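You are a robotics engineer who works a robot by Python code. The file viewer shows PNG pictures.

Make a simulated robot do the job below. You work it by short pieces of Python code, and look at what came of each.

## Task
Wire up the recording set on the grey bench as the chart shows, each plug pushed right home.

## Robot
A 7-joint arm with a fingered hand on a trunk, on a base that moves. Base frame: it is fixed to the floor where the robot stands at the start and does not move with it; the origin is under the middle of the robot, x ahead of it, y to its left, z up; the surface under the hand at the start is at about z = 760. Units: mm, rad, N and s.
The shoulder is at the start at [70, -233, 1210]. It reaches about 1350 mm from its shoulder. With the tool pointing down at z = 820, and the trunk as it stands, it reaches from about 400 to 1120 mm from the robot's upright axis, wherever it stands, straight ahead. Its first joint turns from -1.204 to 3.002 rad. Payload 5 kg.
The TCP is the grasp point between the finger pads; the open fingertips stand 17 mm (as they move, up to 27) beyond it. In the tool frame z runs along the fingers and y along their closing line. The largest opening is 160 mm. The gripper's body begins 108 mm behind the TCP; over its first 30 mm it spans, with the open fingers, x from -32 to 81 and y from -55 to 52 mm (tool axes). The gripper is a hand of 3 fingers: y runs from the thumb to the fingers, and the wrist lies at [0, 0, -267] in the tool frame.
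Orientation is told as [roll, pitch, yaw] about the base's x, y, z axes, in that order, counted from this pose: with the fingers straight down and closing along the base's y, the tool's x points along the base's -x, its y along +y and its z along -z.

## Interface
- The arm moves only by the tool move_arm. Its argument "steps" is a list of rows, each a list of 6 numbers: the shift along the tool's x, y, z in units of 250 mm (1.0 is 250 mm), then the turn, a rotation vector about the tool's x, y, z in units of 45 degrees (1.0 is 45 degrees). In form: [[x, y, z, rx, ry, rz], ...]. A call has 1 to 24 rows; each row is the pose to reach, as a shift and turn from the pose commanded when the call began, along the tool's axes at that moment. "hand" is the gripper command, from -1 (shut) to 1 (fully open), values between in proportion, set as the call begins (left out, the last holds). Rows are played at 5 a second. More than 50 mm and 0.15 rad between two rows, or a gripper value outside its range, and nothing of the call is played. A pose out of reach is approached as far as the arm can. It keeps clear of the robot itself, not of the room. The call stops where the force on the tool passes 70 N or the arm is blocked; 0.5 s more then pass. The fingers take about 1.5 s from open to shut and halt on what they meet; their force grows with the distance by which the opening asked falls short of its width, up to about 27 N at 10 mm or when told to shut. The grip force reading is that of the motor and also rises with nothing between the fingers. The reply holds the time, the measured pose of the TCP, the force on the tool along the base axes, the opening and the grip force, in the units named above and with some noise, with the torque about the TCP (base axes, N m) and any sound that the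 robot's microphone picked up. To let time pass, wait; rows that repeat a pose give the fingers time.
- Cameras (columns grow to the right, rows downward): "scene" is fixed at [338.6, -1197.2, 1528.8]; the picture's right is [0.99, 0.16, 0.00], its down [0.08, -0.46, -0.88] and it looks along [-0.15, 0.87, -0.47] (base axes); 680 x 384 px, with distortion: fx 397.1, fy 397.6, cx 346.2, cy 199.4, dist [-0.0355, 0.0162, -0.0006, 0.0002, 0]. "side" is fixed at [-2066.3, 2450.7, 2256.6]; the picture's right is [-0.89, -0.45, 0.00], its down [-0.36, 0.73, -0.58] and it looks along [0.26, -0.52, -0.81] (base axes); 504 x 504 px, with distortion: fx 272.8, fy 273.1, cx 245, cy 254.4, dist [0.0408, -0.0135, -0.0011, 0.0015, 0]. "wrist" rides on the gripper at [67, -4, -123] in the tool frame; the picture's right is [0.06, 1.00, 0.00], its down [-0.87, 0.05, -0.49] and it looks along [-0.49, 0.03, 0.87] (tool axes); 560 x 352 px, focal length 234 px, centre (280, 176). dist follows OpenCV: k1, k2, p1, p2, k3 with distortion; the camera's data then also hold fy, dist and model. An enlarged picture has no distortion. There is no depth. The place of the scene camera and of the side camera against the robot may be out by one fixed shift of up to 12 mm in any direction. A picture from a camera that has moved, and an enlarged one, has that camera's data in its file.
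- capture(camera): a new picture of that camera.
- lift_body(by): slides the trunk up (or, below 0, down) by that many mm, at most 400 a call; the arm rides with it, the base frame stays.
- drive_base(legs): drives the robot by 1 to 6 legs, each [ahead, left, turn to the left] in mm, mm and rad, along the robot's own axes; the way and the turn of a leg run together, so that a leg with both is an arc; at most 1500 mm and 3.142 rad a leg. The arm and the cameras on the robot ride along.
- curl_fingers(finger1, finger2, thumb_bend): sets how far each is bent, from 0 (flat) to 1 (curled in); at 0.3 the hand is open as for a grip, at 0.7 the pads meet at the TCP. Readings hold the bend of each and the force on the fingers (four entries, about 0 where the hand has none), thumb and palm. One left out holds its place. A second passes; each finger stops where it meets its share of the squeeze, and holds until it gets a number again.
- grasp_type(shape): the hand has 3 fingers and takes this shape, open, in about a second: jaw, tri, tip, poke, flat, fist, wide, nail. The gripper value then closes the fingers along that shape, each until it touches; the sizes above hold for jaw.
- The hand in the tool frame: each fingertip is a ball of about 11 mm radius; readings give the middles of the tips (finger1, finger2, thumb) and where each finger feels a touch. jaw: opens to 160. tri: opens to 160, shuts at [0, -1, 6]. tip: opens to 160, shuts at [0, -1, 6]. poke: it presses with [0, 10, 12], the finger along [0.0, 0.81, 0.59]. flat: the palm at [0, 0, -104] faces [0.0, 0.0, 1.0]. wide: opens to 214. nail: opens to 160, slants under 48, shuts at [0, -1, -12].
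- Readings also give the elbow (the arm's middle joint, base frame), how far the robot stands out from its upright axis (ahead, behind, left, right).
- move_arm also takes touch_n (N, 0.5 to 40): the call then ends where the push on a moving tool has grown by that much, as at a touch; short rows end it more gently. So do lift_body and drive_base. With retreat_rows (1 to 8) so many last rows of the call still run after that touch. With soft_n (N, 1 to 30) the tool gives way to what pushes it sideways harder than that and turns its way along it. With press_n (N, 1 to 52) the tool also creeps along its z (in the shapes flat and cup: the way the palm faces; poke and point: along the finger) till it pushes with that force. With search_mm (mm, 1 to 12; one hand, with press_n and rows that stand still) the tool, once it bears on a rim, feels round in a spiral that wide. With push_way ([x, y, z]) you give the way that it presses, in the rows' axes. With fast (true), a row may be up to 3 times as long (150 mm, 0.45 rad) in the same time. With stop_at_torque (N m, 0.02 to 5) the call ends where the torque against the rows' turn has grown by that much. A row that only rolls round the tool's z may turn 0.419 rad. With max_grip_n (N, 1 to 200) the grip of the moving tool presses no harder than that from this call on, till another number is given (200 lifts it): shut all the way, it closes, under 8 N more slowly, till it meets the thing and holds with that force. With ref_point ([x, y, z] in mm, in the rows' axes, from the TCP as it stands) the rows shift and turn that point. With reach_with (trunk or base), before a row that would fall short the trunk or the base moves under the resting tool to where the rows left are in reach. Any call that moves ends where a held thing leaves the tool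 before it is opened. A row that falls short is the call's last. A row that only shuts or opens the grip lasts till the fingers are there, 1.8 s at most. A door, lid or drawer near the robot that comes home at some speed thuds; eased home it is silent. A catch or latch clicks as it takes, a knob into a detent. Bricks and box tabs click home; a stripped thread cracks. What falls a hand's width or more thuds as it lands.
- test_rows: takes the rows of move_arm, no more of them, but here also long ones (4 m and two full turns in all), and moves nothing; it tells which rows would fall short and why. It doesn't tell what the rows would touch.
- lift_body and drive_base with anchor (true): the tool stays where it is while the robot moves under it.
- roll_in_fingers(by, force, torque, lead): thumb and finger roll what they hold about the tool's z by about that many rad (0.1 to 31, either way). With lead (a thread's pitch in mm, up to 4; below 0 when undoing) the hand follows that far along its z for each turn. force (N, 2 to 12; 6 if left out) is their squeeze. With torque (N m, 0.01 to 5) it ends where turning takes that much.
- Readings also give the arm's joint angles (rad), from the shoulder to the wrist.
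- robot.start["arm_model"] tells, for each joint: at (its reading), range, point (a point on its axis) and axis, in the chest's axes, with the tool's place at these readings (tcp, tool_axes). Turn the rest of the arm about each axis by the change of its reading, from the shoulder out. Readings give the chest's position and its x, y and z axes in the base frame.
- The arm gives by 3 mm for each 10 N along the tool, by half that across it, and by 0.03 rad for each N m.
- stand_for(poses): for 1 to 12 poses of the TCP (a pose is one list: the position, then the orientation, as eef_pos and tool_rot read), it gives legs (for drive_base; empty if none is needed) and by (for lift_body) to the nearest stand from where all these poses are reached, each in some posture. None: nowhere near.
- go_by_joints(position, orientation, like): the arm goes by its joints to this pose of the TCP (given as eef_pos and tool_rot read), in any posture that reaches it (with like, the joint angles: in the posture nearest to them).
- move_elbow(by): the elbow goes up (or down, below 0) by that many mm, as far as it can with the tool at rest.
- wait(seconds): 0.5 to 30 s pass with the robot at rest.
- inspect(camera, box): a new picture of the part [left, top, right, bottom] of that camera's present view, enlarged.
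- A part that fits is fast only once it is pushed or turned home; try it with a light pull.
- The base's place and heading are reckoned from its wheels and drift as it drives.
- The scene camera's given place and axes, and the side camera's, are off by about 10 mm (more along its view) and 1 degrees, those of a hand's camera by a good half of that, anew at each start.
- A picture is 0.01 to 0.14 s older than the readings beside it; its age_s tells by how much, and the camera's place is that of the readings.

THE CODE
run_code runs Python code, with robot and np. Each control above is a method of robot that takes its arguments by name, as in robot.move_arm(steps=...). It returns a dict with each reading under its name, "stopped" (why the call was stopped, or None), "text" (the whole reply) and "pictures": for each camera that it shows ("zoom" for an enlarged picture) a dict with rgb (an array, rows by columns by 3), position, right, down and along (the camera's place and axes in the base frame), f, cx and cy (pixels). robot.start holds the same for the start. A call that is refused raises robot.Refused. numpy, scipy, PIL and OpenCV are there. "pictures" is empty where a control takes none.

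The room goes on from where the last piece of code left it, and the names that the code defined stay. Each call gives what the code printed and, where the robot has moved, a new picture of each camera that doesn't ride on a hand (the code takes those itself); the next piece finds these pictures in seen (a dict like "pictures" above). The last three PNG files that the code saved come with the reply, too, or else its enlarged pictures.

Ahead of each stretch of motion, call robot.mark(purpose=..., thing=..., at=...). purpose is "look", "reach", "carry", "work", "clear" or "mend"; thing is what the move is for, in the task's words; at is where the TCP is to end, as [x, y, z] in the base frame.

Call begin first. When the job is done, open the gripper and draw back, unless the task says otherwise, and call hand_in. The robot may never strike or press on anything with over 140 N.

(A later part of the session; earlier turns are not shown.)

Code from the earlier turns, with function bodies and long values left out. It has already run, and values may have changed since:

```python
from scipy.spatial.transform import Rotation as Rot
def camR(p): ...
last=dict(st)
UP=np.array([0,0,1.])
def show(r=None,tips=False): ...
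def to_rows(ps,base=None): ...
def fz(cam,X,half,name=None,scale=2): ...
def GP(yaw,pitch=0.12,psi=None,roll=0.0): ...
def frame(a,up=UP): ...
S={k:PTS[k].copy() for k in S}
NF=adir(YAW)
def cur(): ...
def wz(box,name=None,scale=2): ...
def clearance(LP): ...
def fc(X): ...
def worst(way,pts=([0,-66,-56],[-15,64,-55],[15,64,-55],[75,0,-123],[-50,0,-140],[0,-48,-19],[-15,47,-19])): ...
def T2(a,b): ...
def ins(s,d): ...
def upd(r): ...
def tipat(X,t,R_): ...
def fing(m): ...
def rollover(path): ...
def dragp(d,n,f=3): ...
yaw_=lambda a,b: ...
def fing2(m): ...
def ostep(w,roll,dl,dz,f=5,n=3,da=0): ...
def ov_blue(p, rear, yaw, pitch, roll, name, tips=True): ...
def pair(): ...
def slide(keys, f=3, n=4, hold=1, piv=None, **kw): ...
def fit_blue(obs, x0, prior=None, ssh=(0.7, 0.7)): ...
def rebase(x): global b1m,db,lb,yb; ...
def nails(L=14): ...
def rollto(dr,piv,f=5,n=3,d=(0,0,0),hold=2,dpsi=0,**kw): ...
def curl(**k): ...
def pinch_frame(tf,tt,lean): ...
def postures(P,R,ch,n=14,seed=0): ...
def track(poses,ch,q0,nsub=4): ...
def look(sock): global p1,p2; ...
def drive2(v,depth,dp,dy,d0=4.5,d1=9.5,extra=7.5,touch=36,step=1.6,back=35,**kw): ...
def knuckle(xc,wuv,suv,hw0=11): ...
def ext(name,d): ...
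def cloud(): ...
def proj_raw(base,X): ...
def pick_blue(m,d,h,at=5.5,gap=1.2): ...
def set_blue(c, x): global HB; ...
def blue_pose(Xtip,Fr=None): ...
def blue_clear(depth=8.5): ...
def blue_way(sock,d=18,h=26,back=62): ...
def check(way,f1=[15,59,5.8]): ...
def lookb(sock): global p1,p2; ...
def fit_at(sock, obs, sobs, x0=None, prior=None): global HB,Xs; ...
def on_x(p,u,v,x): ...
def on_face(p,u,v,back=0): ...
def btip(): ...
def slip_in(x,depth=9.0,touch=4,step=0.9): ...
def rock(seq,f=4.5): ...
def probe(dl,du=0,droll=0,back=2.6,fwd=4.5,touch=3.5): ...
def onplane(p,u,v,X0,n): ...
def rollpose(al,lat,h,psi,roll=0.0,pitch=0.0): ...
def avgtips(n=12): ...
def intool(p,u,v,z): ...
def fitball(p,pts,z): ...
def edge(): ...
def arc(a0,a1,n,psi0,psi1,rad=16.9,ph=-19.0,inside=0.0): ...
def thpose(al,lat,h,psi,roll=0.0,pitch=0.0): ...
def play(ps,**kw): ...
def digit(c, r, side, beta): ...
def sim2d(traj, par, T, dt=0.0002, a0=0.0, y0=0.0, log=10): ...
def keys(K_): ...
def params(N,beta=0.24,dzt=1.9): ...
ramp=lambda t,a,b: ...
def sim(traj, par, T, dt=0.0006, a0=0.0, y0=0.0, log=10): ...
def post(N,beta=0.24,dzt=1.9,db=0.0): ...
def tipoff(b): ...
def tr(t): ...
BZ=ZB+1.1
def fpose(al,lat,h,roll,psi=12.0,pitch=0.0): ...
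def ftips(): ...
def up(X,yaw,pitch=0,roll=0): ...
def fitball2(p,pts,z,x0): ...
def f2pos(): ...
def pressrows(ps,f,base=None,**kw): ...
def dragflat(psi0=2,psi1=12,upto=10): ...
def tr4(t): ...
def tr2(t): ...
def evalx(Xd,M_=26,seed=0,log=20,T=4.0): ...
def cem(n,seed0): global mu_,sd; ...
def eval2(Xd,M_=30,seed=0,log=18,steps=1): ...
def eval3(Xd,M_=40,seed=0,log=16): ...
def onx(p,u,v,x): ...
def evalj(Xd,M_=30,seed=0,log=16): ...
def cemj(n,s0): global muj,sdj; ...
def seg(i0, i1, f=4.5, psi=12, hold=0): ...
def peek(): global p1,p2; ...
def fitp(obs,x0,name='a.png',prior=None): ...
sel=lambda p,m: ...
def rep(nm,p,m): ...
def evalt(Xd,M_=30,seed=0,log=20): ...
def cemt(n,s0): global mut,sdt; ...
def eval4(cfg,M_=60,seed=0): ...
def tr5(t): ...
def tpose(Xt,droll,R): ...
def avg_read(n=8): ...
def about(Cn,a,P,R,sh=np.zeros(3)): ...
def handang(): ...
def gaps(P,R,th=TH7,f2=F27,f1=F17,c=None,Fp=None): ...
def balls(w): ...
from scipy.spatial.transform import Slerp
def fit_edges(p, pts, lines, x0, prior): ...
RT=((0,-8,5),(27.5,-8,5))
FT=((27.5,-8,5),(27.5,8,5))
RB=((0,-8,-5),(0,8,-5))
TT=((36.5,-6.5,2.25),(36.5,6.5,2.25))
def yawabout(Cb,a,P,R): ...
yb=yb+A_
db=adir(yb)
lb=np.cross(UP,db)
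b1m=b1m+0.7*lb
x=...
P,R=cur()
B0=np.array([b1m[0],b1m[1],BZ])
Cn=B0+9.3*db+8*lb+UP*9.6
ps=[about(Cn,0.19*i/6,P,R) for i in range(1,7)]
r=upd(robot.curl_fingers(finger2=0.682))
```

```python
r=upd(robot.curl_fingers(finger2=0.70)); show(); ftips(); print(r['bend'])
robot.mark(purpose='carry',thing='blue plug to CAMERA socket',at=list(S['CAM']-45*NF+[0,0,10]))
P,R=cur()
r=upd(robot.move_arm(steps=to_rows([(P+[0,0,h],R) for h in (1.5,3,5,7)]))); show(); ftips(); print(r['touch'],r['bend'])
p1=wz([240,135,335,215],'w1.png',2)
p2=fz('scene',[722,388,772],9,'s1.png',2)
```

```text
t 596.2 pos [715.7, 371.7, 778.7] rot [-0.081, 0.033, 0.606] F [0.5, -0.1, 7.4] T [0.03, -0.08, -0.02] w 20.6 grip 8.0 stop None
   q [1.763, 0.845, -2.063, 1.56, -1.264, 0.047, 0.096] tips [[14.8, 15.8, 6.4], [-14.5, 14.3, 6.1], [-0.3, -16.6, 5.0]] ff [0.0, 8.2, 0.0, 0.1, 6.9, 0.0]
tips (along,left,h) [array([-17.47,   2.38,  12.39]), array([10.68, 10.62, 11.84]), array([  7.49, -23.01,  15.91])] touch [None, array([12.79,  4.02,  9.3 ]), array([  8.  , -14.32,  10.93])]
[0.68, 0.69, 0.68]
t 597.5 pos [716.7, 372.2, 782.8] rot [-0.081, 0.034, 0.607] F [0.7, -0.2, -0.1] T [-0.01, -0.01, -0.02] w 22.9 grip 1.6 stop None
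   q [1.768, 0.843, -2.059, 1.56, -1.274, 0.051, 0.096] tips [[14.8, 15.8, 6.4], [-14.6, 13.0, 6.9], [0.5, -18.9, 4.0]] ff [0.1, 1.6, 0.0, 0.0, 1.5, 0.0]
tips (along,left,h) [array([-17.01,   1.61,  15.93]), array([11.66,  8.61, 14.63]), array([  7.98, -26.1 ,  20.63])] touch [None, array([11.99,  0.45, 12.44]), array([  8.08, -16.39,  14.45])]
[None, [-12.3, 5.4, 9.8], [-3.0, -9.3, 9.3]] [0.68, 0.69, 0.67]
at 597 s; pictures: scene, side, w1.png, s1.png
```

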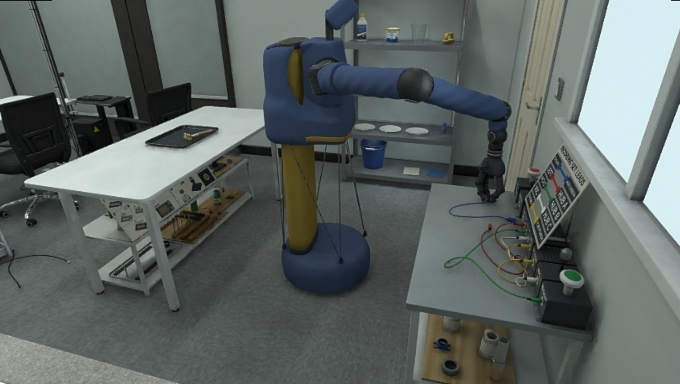

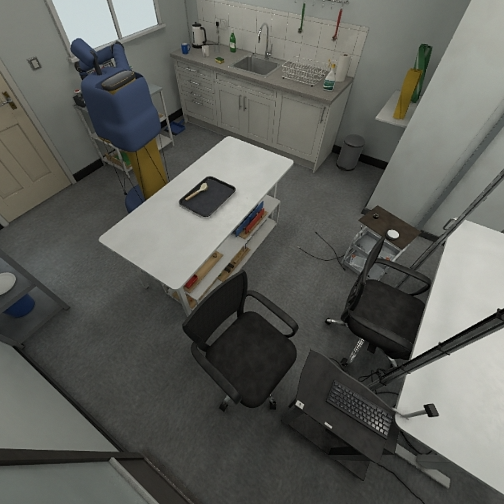

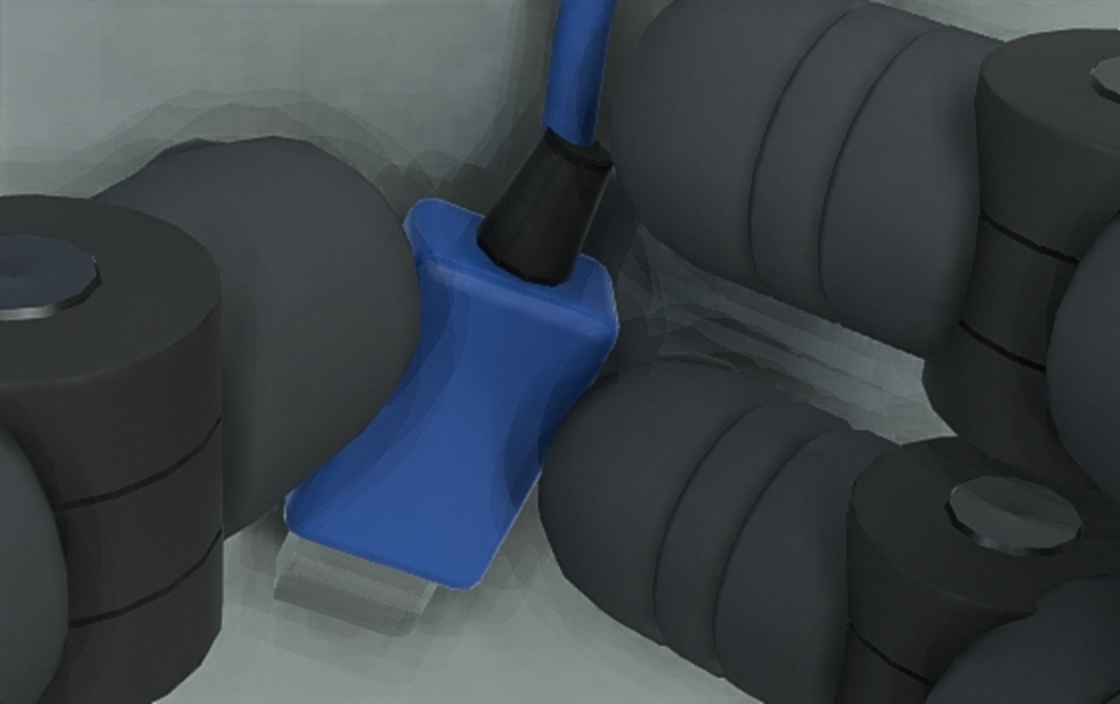

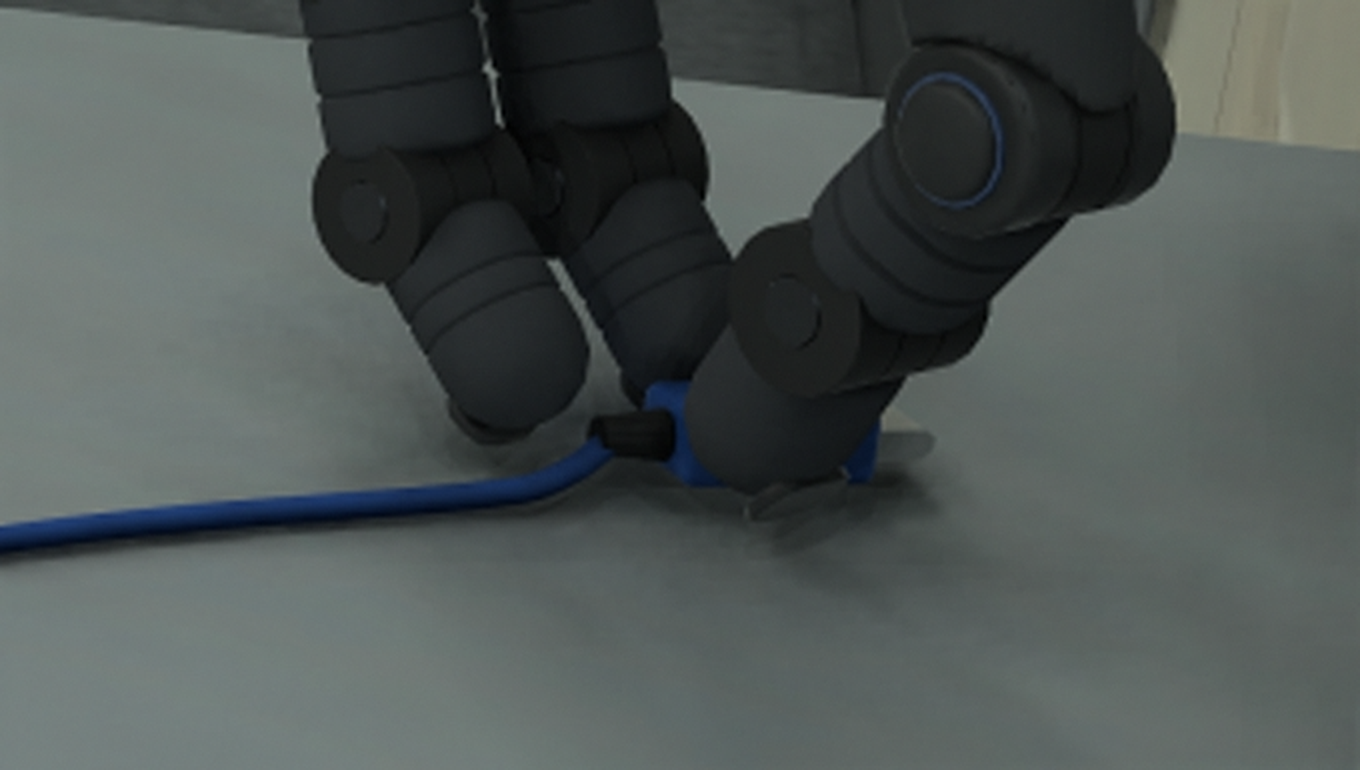

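```python
r=upd(robot.curl_fingers(finger2=0.718,thumb_bend=0.695)); show(); ftips(); print(r['touch'],r['bend'])
p1=wz([240,135,335,215],'w1.png',2)
p2=fz('scene',[722,388,772],9,'s1.png',2)
```

```text
t 598.4 pos [717.1, 372.4, 786.6] rot [-0.08, 0.033, 0.606] F [0.6, 0.4, 5.3] T [0.02, -0.05, 0.01] w 17.6 grip 7.9 stop None
   q [1.77, 0.843, -2.058, 1.562, -1.274, 0.051, 0.096] tips [[14.8, 15.8, 6.4], [-13.9, 10.8, 6.0], [-0.1, -13.8, 5.4]] ff [0.1, 7.2, 0.1, 0.1, 7.9, 0.0]
tips (along,left,h) [array([-16.1 ,   2.14,  18.9 ]), array([12.64,  6.9 , 18.76]), array([  7.74, -20.71,  21.81])] touch [None, array([10.97,  2.47,  8.72]), array([  8.53, -10.84,  18.43])]
[None, [-11.2, 8.0, 16.4], [-4.2, -4.5, 7.9]] [0.68, 0.7, 0.7]
at 598 s; pictures: scene, side, w1.png, s1.png
```

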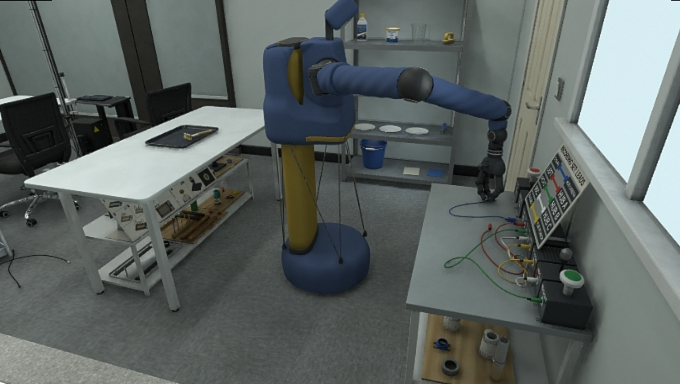

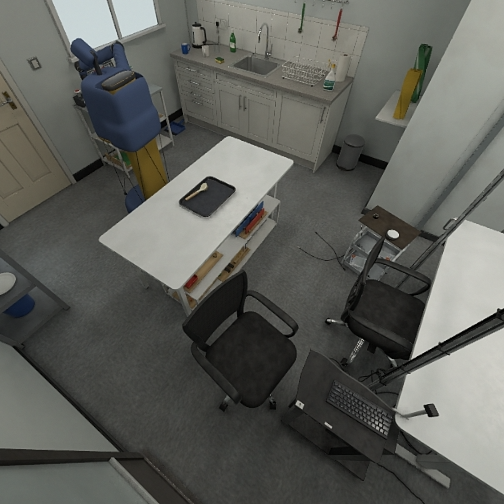

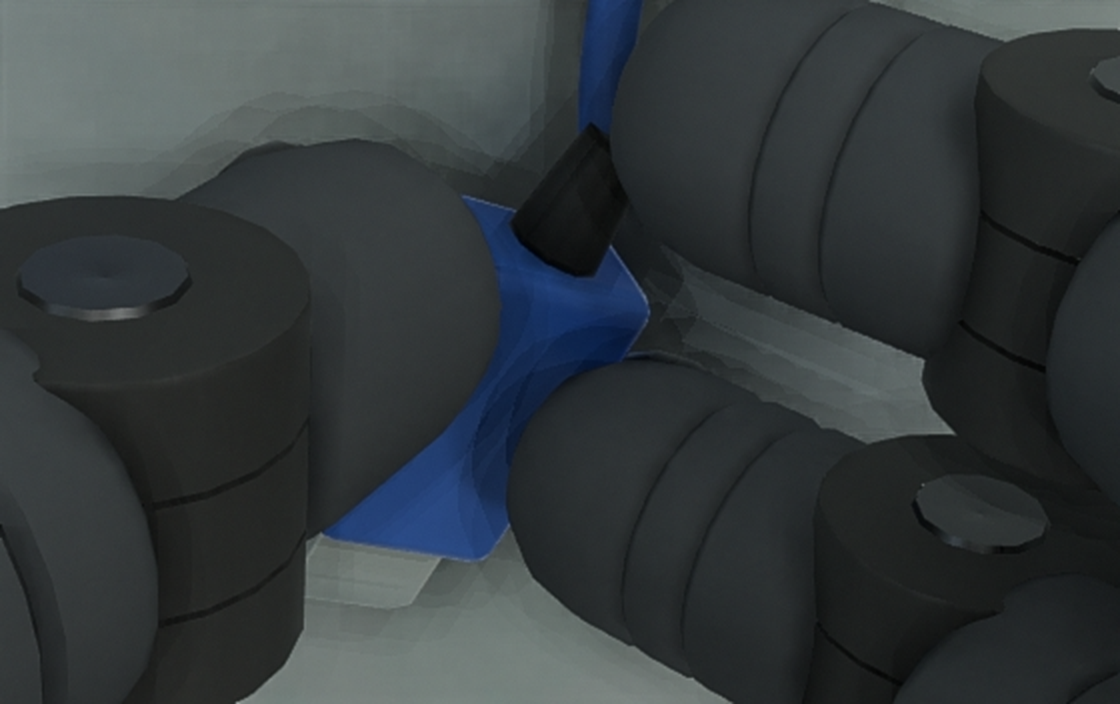

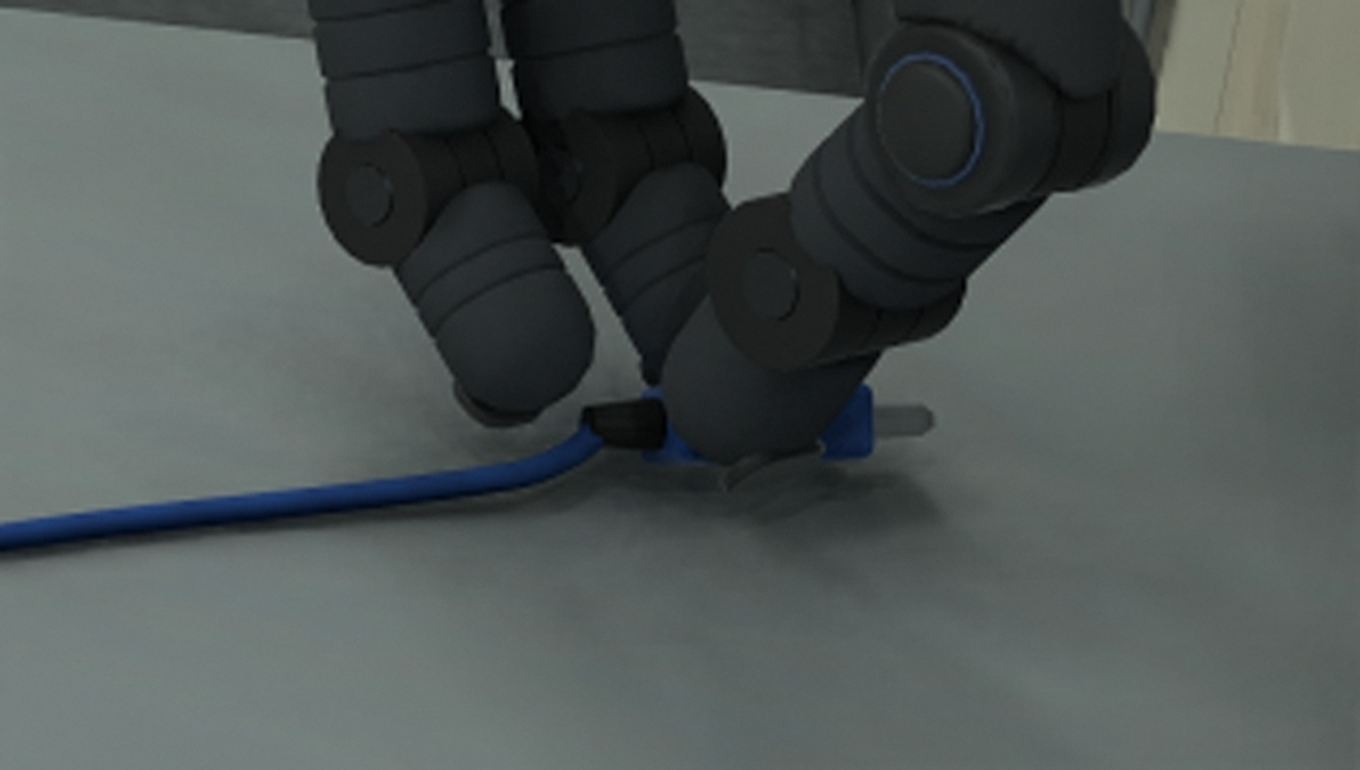

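```python
q=fz('scene',[830,360,820],48,'s1.png',2)
q2=fz('scene',[700,260,770],55,'s2.png',2)
w=wz(None,'w1.png',2)
```

```text
at 598 s; pictures: s1.png, s2.png, w1.png
```

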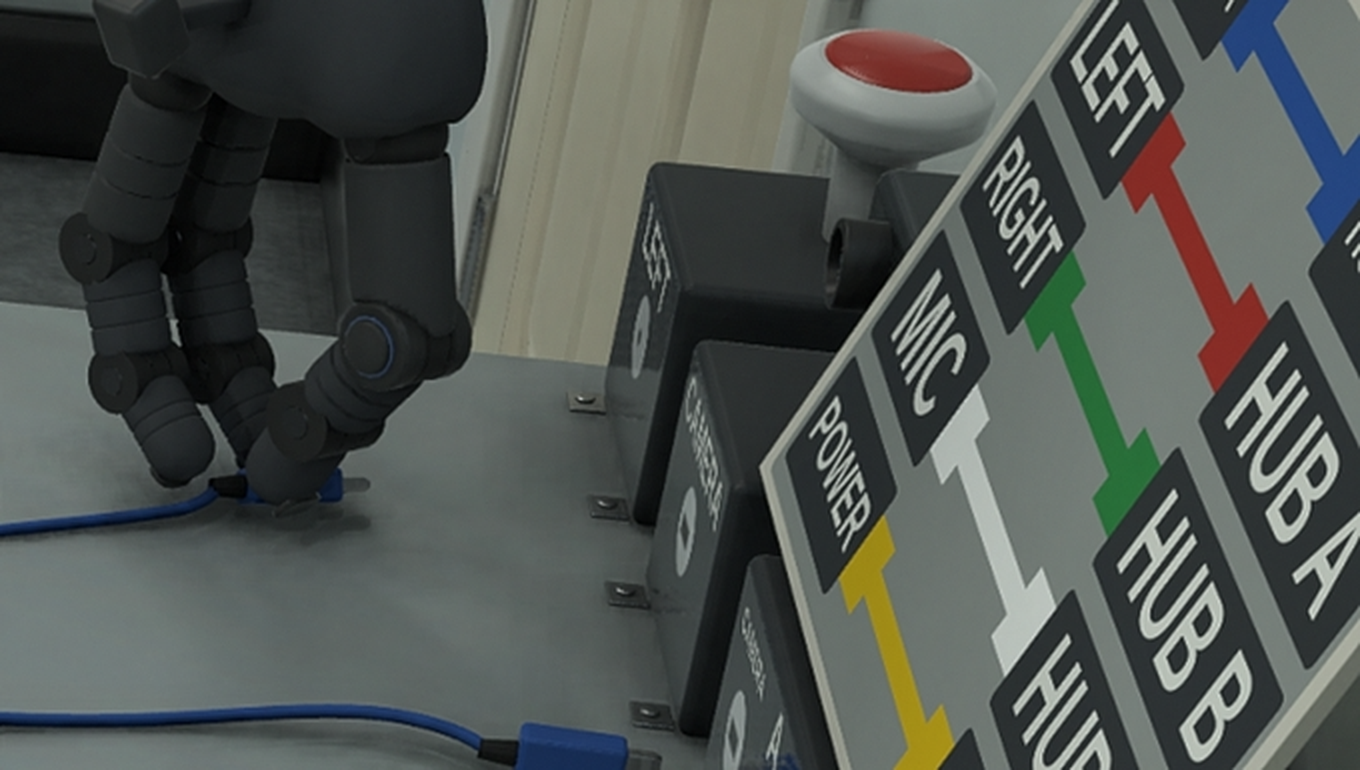

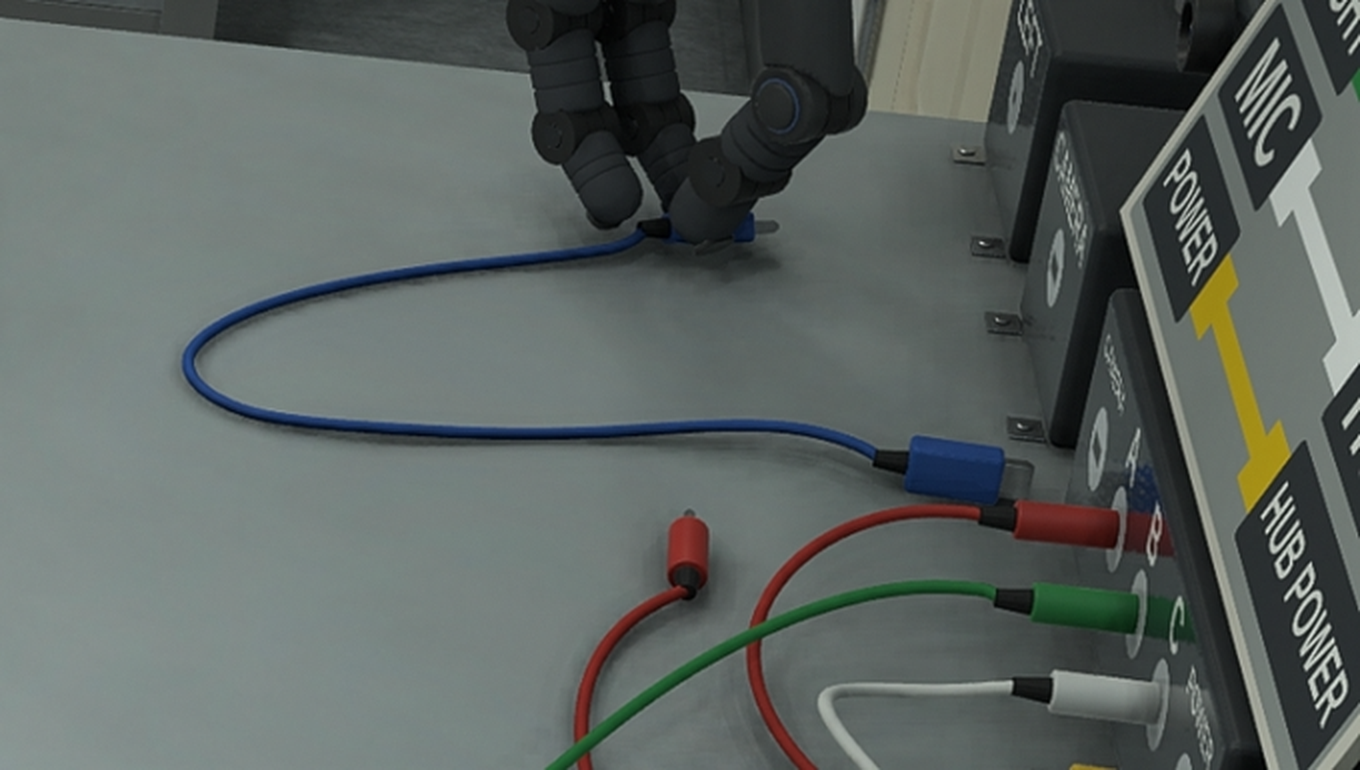

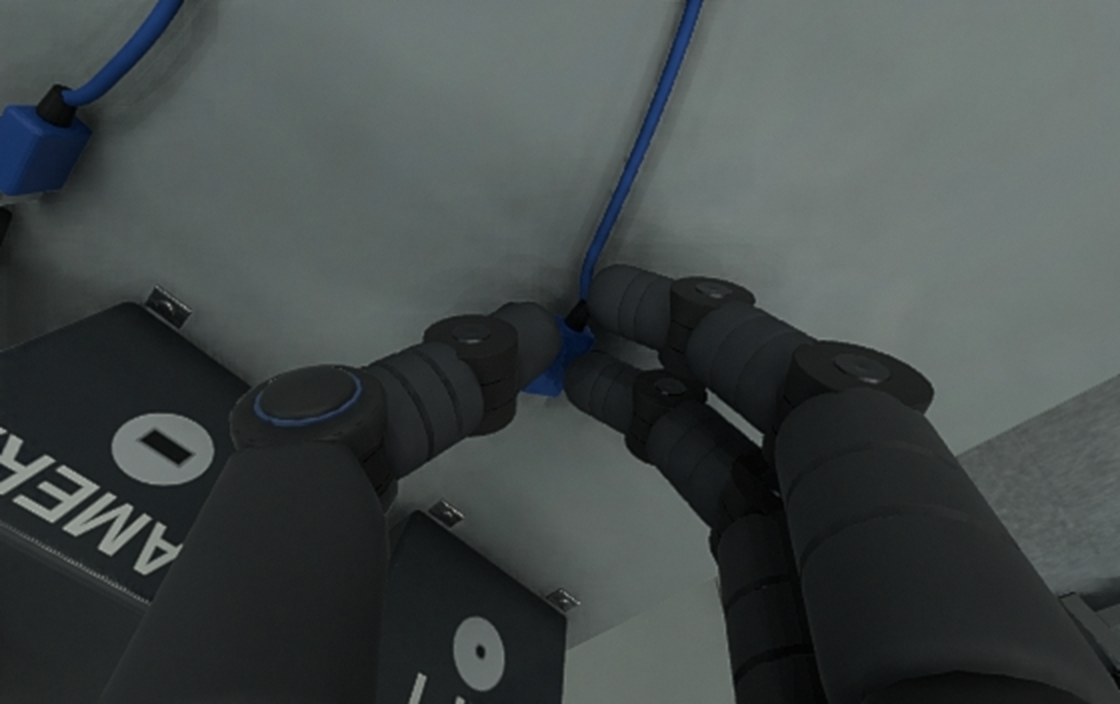

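```python
p1=wz([240,135,335,215],'w1.png',2)
cpl,x,Fpl=fit_edges(p1,[(486,565,(27.5,8,5)),(654,315,(0,8,5)),(408,610,(36.5,6.5,2.25)),(322,537,(27.5,-8,5)),(612,146,(-9.7,0,0))],
   [(400,549)+FT,(480,200)+RB,(350,604)+TT],[0,-8,0,yb,0,-0.45],{2:(0,1.0),4:(0,.05)})
P,R=cur()
for nm,t in zip(('f1','f2','th'),last['fingertips']): print(nm,(Fpl.T@(P+R@np.array(t)-cpl)).round(1))
for q in [(10,8,5),(10,-8,5),(10,-8,-5),(10,8,-5)]: print(q,(frame(db).T@(cpl+Fpl@np.array(q,float)-[b1m[0],b1m[1],BZ])).round(1))
ftips(); handang()
```

```text
rear [ 3.7 -5.6 -0.2] yaw,pitch,roll [  9.8   1.6 -28.2] res [-0.2 -0.4  0.2 -0.8  0.3  0.4 -0.5  0.1  0.2  0.6 -0.2  0.2 -0.1 -0.2  0.6]
f1 [-20.8   0.   12.1]
f2 [ 7.3  6.4 16.2]
th [  5.1 -19.6   5.6]
(10, 8, 5) [14.6  2.8  8.1]
(10, -8, 5) [ 13.4 -11.3  15.6]
(10, -8, -5) [ 12.7 -16.    6.8]
(10, 8, -5) [13.9 -1.9 -0.7]
tips (along,left,h) [array([-16.1 ,   2.14,  18.9 ]), array([12.64,  6.9 , 18.76]), array([  7.74, -20.71,  21.81])] touch [None, array([10.97,  2.47,  8.72]), array([  8.53, -10.84,  18.43])]
lean-back -0.004 psi 19.3 roll -0.088
at 598 s; pictures: w1.png, a.png
```

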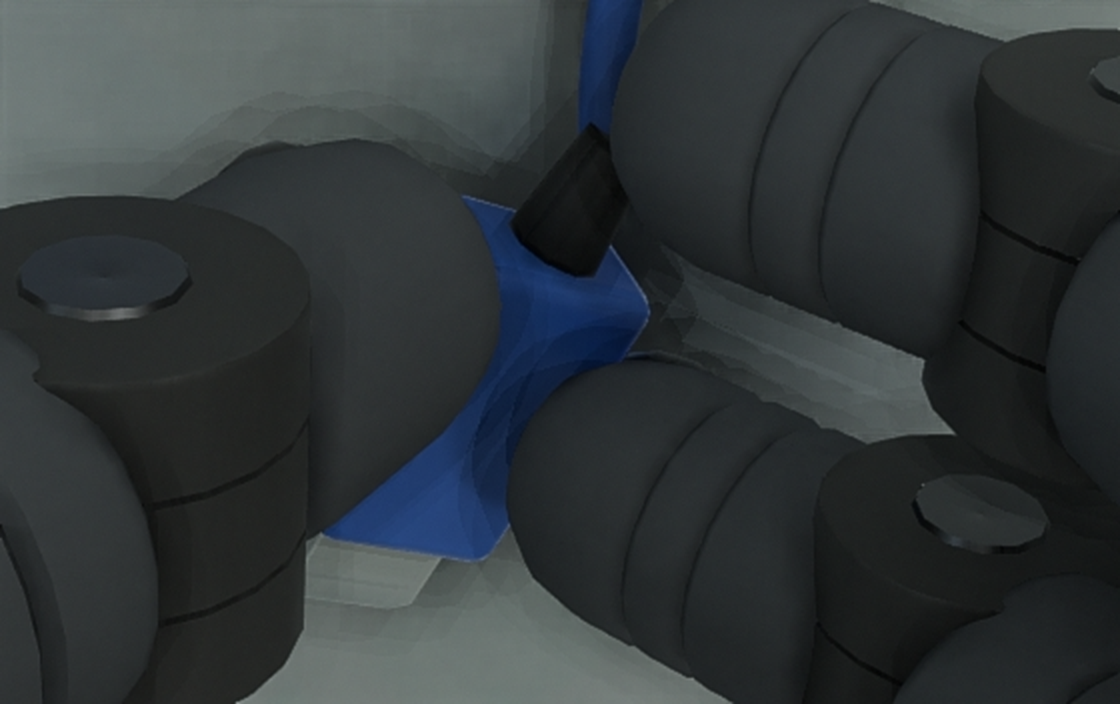

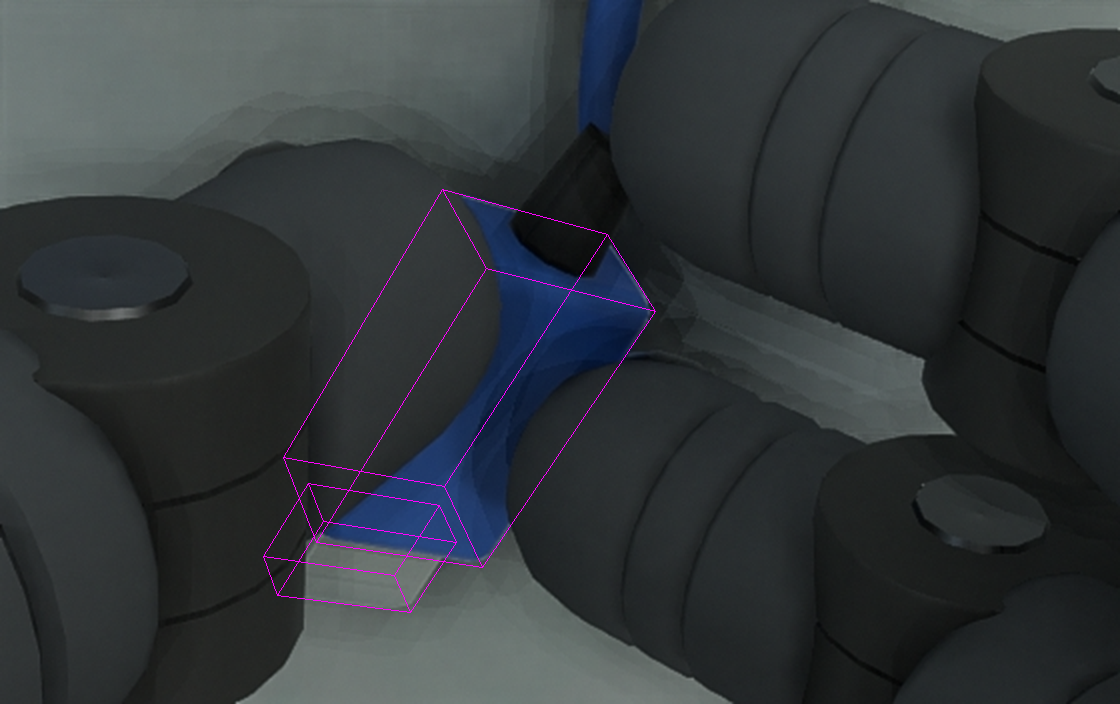

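```python
robot.mark(purpose='mend',thing='blue plug for CAMERA (lay it flat again)',at=[716,370,779])
r=upd(robot.curl_fingers(thumb_bend=0.655)); show(); ftips(); print(r['touch'],r['bend'])
p1=wz([240,135,335,215],'w1.png',2)
p2=fz('scene',[722,388,772],9,'s1.png',1)
```

```text
t 599.7 pos [716.4, 373.1, 783.0] rot [-0.081, 0.035, 0.606] F [0.5, -0.2, -0.3] T [0.01, -0.03, 0.0] w 25.2 grip 0.0 stop None
   q [1.768, 0.843, -2.059, 1.562, -1.274, 0.051, 0.096] tips [[14.8, 15.8, 6.4], [-15.1, 11.8, 6.4], [0.1, -22.3, 5.9]] ff [0.0, 0.1, 0.0, 0.1, 0.2, 0.1]
tips (along,left,h) [array([-16.64,   2.36,  16.2 ]), array([12.91,  8.4 , 15.46]), array([  9.8 , -28.61,  19.26])] touch []
Traceback (most recent call last):
  File "code359", line 3, in <module>
    r=upd(robot.curl_fingers(thumb_bend=0.655)); show(); ftips(); print(r['touch'],r['bend'])
                                                                        ~^^^^^^^^^
KeyError: 'touch'
at 600 s; pictures: scene, side
```

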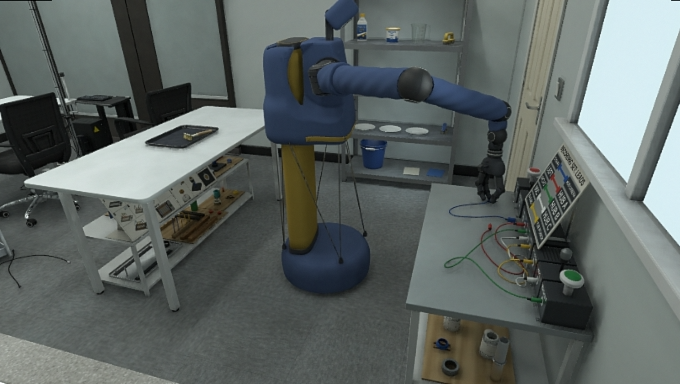

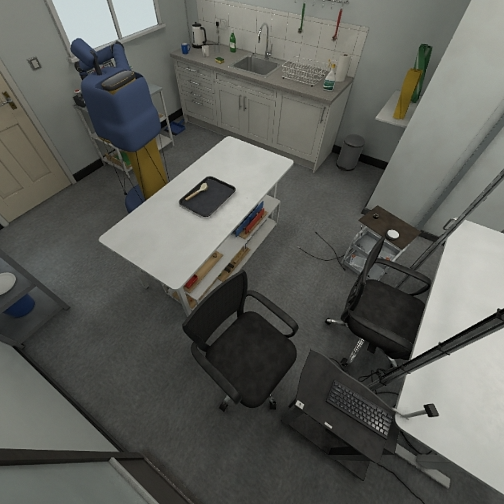

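```python
p1=wz([240,135,335,215],'w1.png',2)
p2=fz('scene',[722,384,770],9,'s1.png',2)
```

```text
at 600 s; pictures: w1.png, s1.png
```

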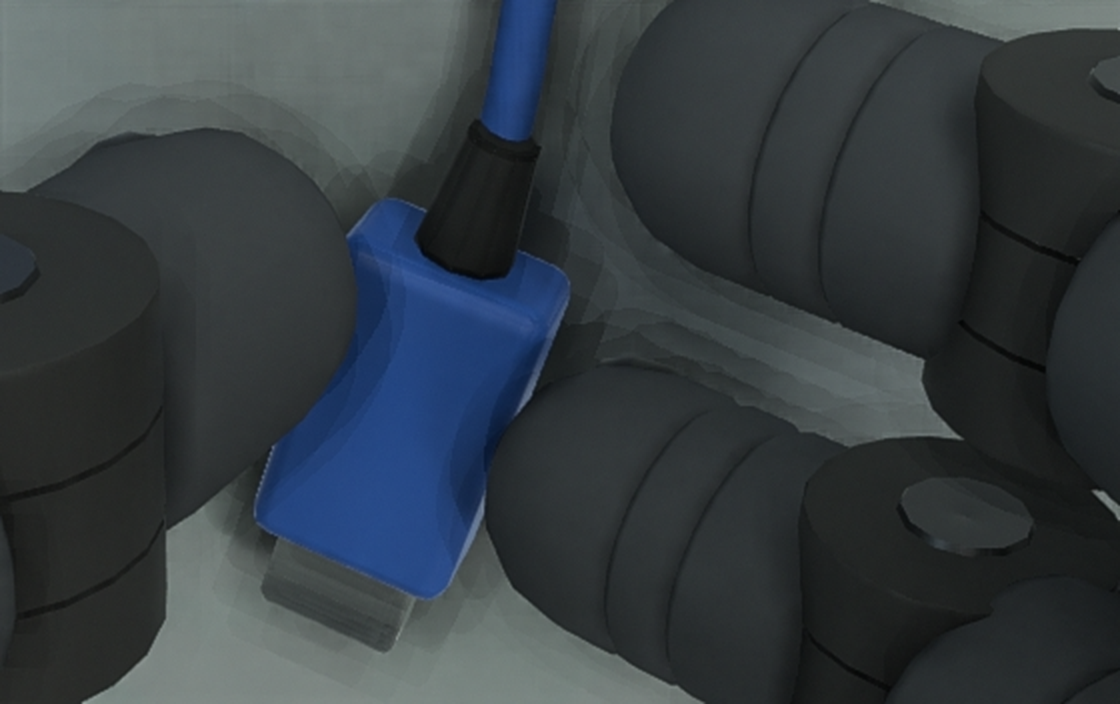

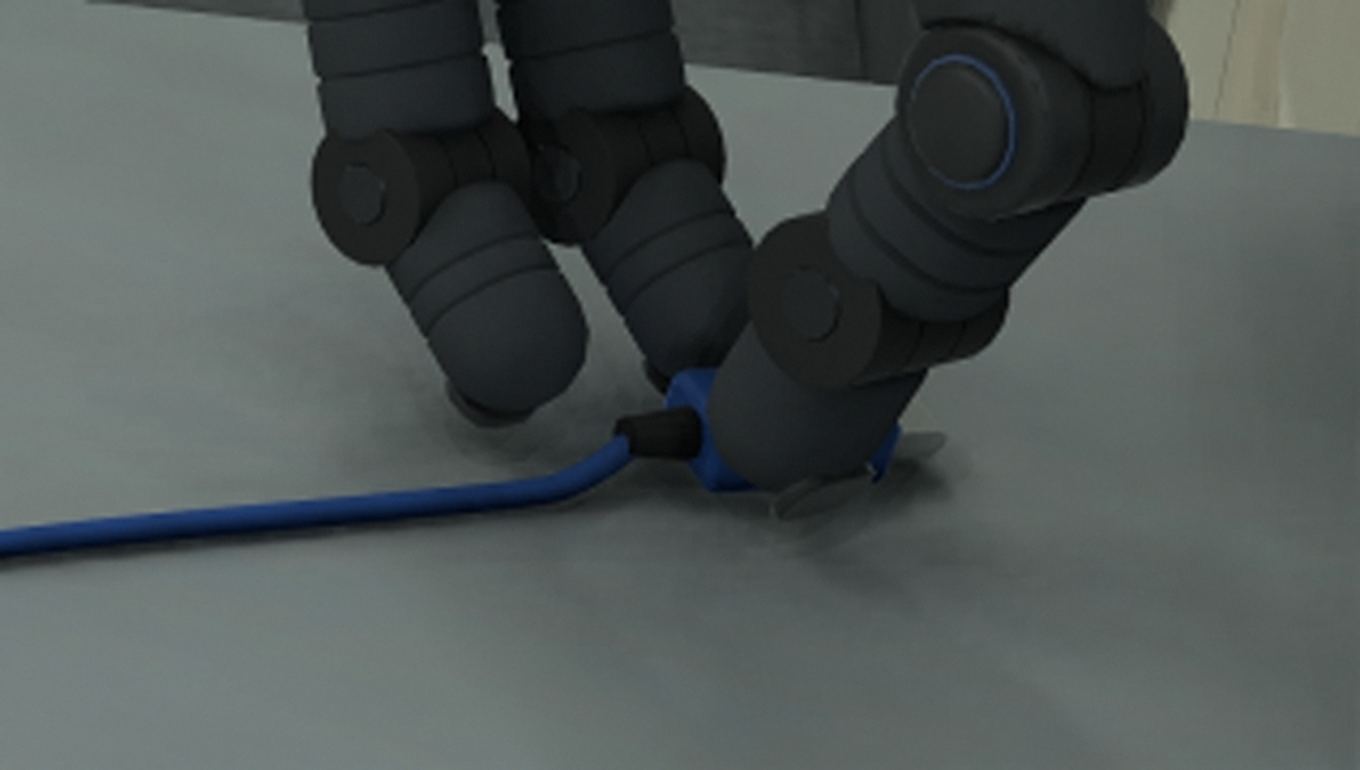

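```python
cpl,x,Fpl=fit_edges(p1,[(251,526,(27.5,-8,5)),(435,606,(27.5,8,5)),(388,657,(36.5,6.5,2.25)),(258,598,(36.5,-6.5,2.25)),(385,193,(0,-8,-5)),(575,272,(0,8,-5)),(507,128,(-9.7,0,0))],
   [(350,567)+FT,(420,210)+RB,(540,259)+RB,(320,624)+TT,(270,452)+RT],[3,-10,-1,yb,0,0.2],{2:(-1.5,1.5),4:(0,.05)})
P,R=cur()
for nm,t in zip(('f1','f2','th'),last['fingertips']): print(nm,(Fpl.T@(P+R@np.array(t)-cpl)).round(1))
for q in [(10,8,5),(10,-8,5),(10,-8,-5),(10,8,-5)]: print(q,(frame(db).T@(cpl+Fpl@np.array(q,float)-[b1m[0],b1m[1],BZ])).round(1))
ftips()
ov_blue(p2,cpl+camR(p2)@np.array([-2.1,0.6,0]),x[3],x[4],x[5],'b.png',tips=False)
```

```text
rear [  5.7 -11.5  -2.1] yaw,pitch,roll [20.2  1.5 10.8] res [ 0.1 -0.5 -0.5 -0.4  0.9  1.  -1.1  0.2  0.4 -0.9 -0.3 -0.7 -0.9  2.3 -0.   1.3  0.9 -0.9  0.9 -0.4  0.5]
f1 [-21.4  17.2   6.7]
f2 [ 8.6 20.7  6.1]
th [  2.4 -14.6  16.5]
(10, 8, 5) [15.2 -3.8 12. ]
(10, -8, 5) [ 16.4 -19.4   9. ]
(10, -8, -5) [ 16.  -17.6  -0.8]
(10, 8, -5) [14.8 -1.9  2.2]
tips (along,left,h) [array([-16.64,   2.36,  16.2 ]), array([12.91,  8.4 , 15.46]), array([  9.8 , -28.61,  19.26])] touch []
at 600 s; pictures: a.png, b.png
```

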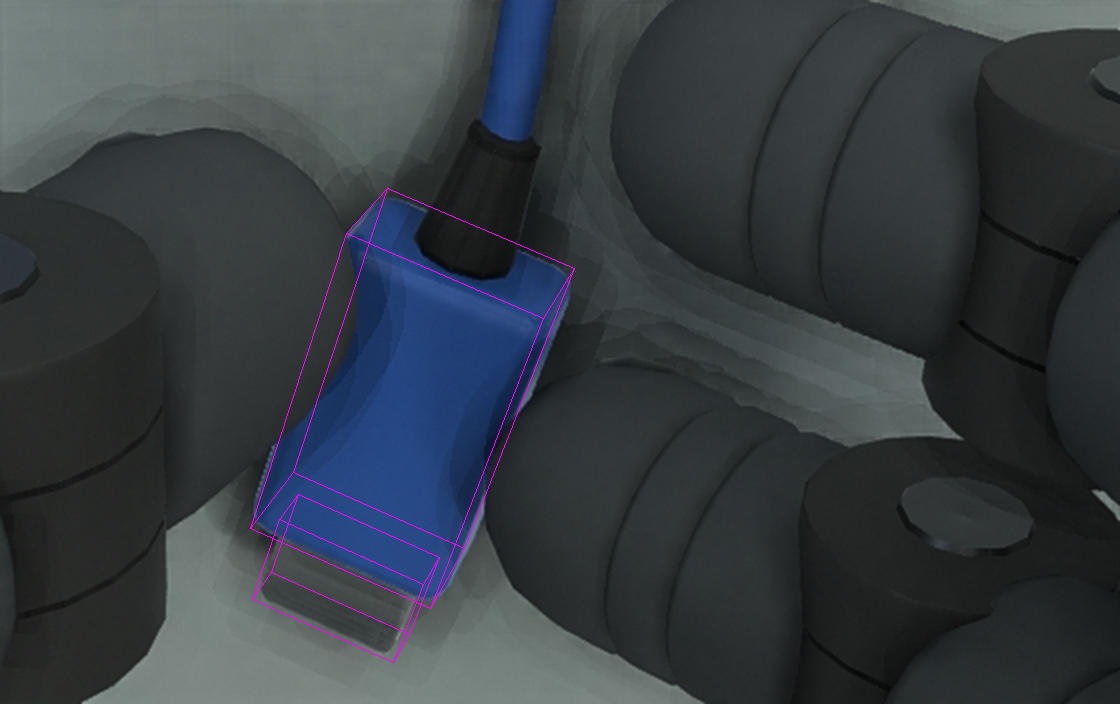

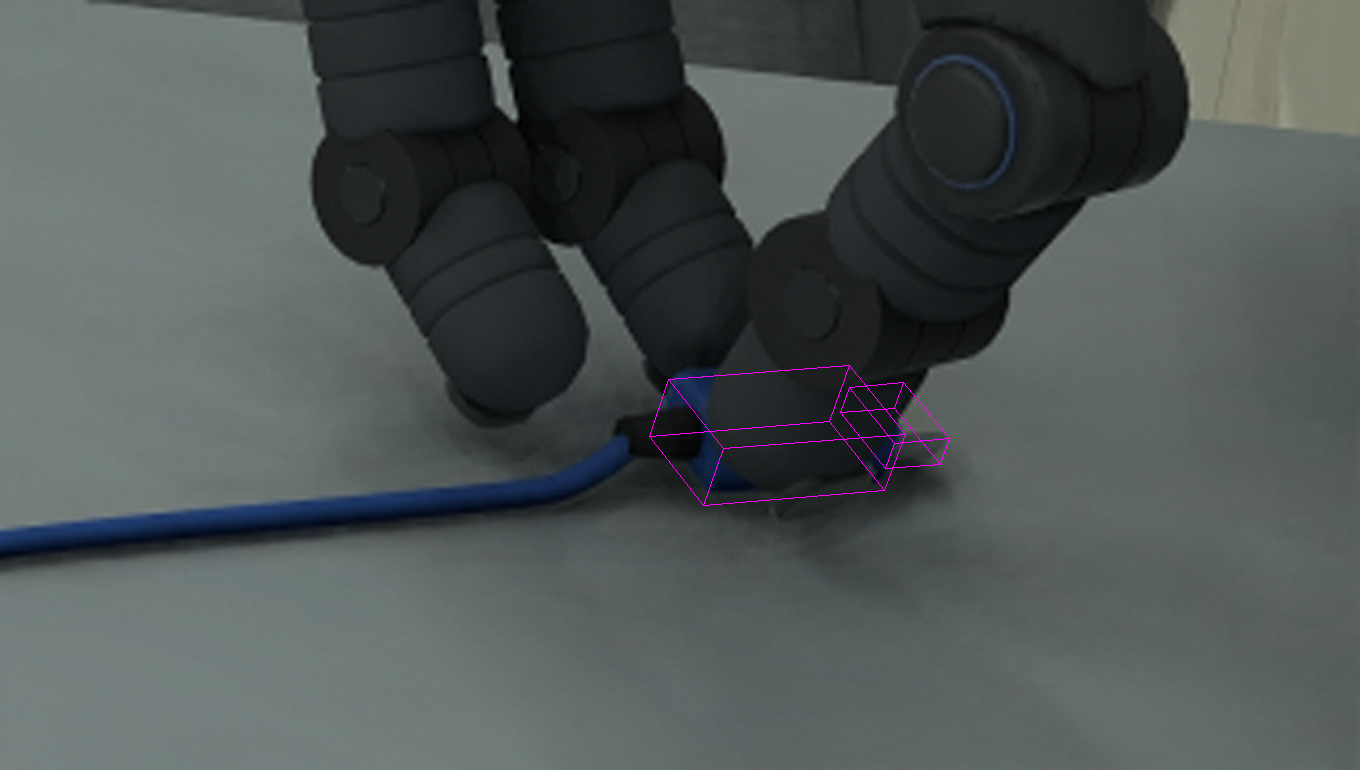

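```python
rebase(x); b1m=b1m+1.0*lb; B0=np.array([b1m[0],b1m[1],BZ]); P,R=cur(); ftips(); a=handang()
F2n=np.array([-15.1,11.8,6.4]); THn=np.array([0.0,-22.3,5.9])
def hp(al,lat,h,roll,psi,pitch=-0.01): return tipat(B0+al*db+lat*lb+h*UP,F2n,GP(yb,pitch,psi=np.radians(psi),roll=roll))
f0=frame(db).T@(P+R@F2n-B0)
key=[hp(10.5,f0[1]-0.3,f0[2],a[2],20.5),hp(10.5,17.6,13.6,-0.05,20.5),hp(10.5,17.2,12.0,-0.025,20.5)]
for P_,R_ in key: print([(frame(db).T@(P_+R_@t-B0)).round(1) for t in (F2n,THn,np.array([14.8,15.8,6.4]))])
```

```text
tips (along,left,h) [array([-21.11,  14.6 ,  16.2 ]), array([ 8.83, 18.23, 15.46]), array([  2.74, -18.41,  19.26])] touch []
lean-back -0.014 psi 14.6 roll -0.087
[array([10.5, 17.9, 15.5]), array([  8.3, -19.1,  19.2]), array([-18.9,  11.3,  16.3])]
[array([10.5, 17.6, 13.6]), array([  8.3, -19.6,  16. ]), array([-18.9,  10.9,  14.2])]
[array([10.5, 17.2, 12. ]), array([  8.3, -20. ,  13.5]), array([-18.9,  10.5,  12.5])]
at 600 s; pictures: none, as the robot has not moved
```

```python
robot.mark(purpose='reach',thing='blue plug for CAMERA',at=list(key[-1][0]))
mid=lambda A,B,s:(A[0]+(B[0]-A[0])*s,Slerp([0,1],Rot.from_matrix([A[1],B[1]]))(s).as_matrix())
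ps=[mid((P,R),key[0],0.5),key[0],mid(key[0],key[1],0.5),key[1],mid(key[1],key[2],0.5),key[2]]
r=upd(robot.move_arm(steps=to_rows(ps))); show(); ftips()
r=pressrows([cur()]*3,14); print(r['bend'])
p1=wz([240,135,335,215],'w1.png',2)
p2=fz('scene',[722,384,770],9,'s1.png',1)
```

```text
t 601.8 pos [719.3, 370.7, 779.0] rot [-0.024, 0.02, 0.71] F [-0.3, 0.2, -0.9] T [-0.03, 0.0, 0.0] w 26.1 grip 0.0 stop None
   q [1.756, 0.852, -2.054, 1.527, -1.25, 0.105, -0.045] tips [[14.8, 15.8, 6.4], [-15.3, 8.6, 5.2], [0.6, -22.3, 4.9]] ff [0.0, 0.0, 0.0, 0.0, 0.1, 0.1]
tips (along,left,h) [array([-19.88,  10.12,  12.5 ]), array([10.84, 13.97, 13.27]), array([  6.8 , -20.52,  14.65])] touch []
t 602.9 pos [720.8, 371.1, 777.9] rot [-0.028, 0.02, 0.71] F [-2.5, -0.9, 15.3] T [-0.15, -0.06, -0.06] w 26.1 grip 8.1 stop None
   q [1.752, 0.848, -2.054, 1.52, -1.25, 0.103, -0.045] tips [[15.4, 17.5, 5.5], [-15.1, 8.1, 3.8], [0.2, -20.9, 4.4]] ff [5.8, 0.2, 0.0, 0.0, 10.2, 0.0]
f2 ball [11.4 17.9 11.5]
tips (along,left,h) [array([-19.84,  11.59,  12.46]), array([12.04, 13.48, 13.81]), array([  7.83, -19.04,  14.34])] touch [array([-12.9 ,   9.75,   0.35]), array([12.72,  3.05, 13.65]), array([ 15.62, -18.68,   0.65])]
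[0.67, 0.71, 0.65]
at 603 s; pictures: scene, side, w1.png, s1.png
```

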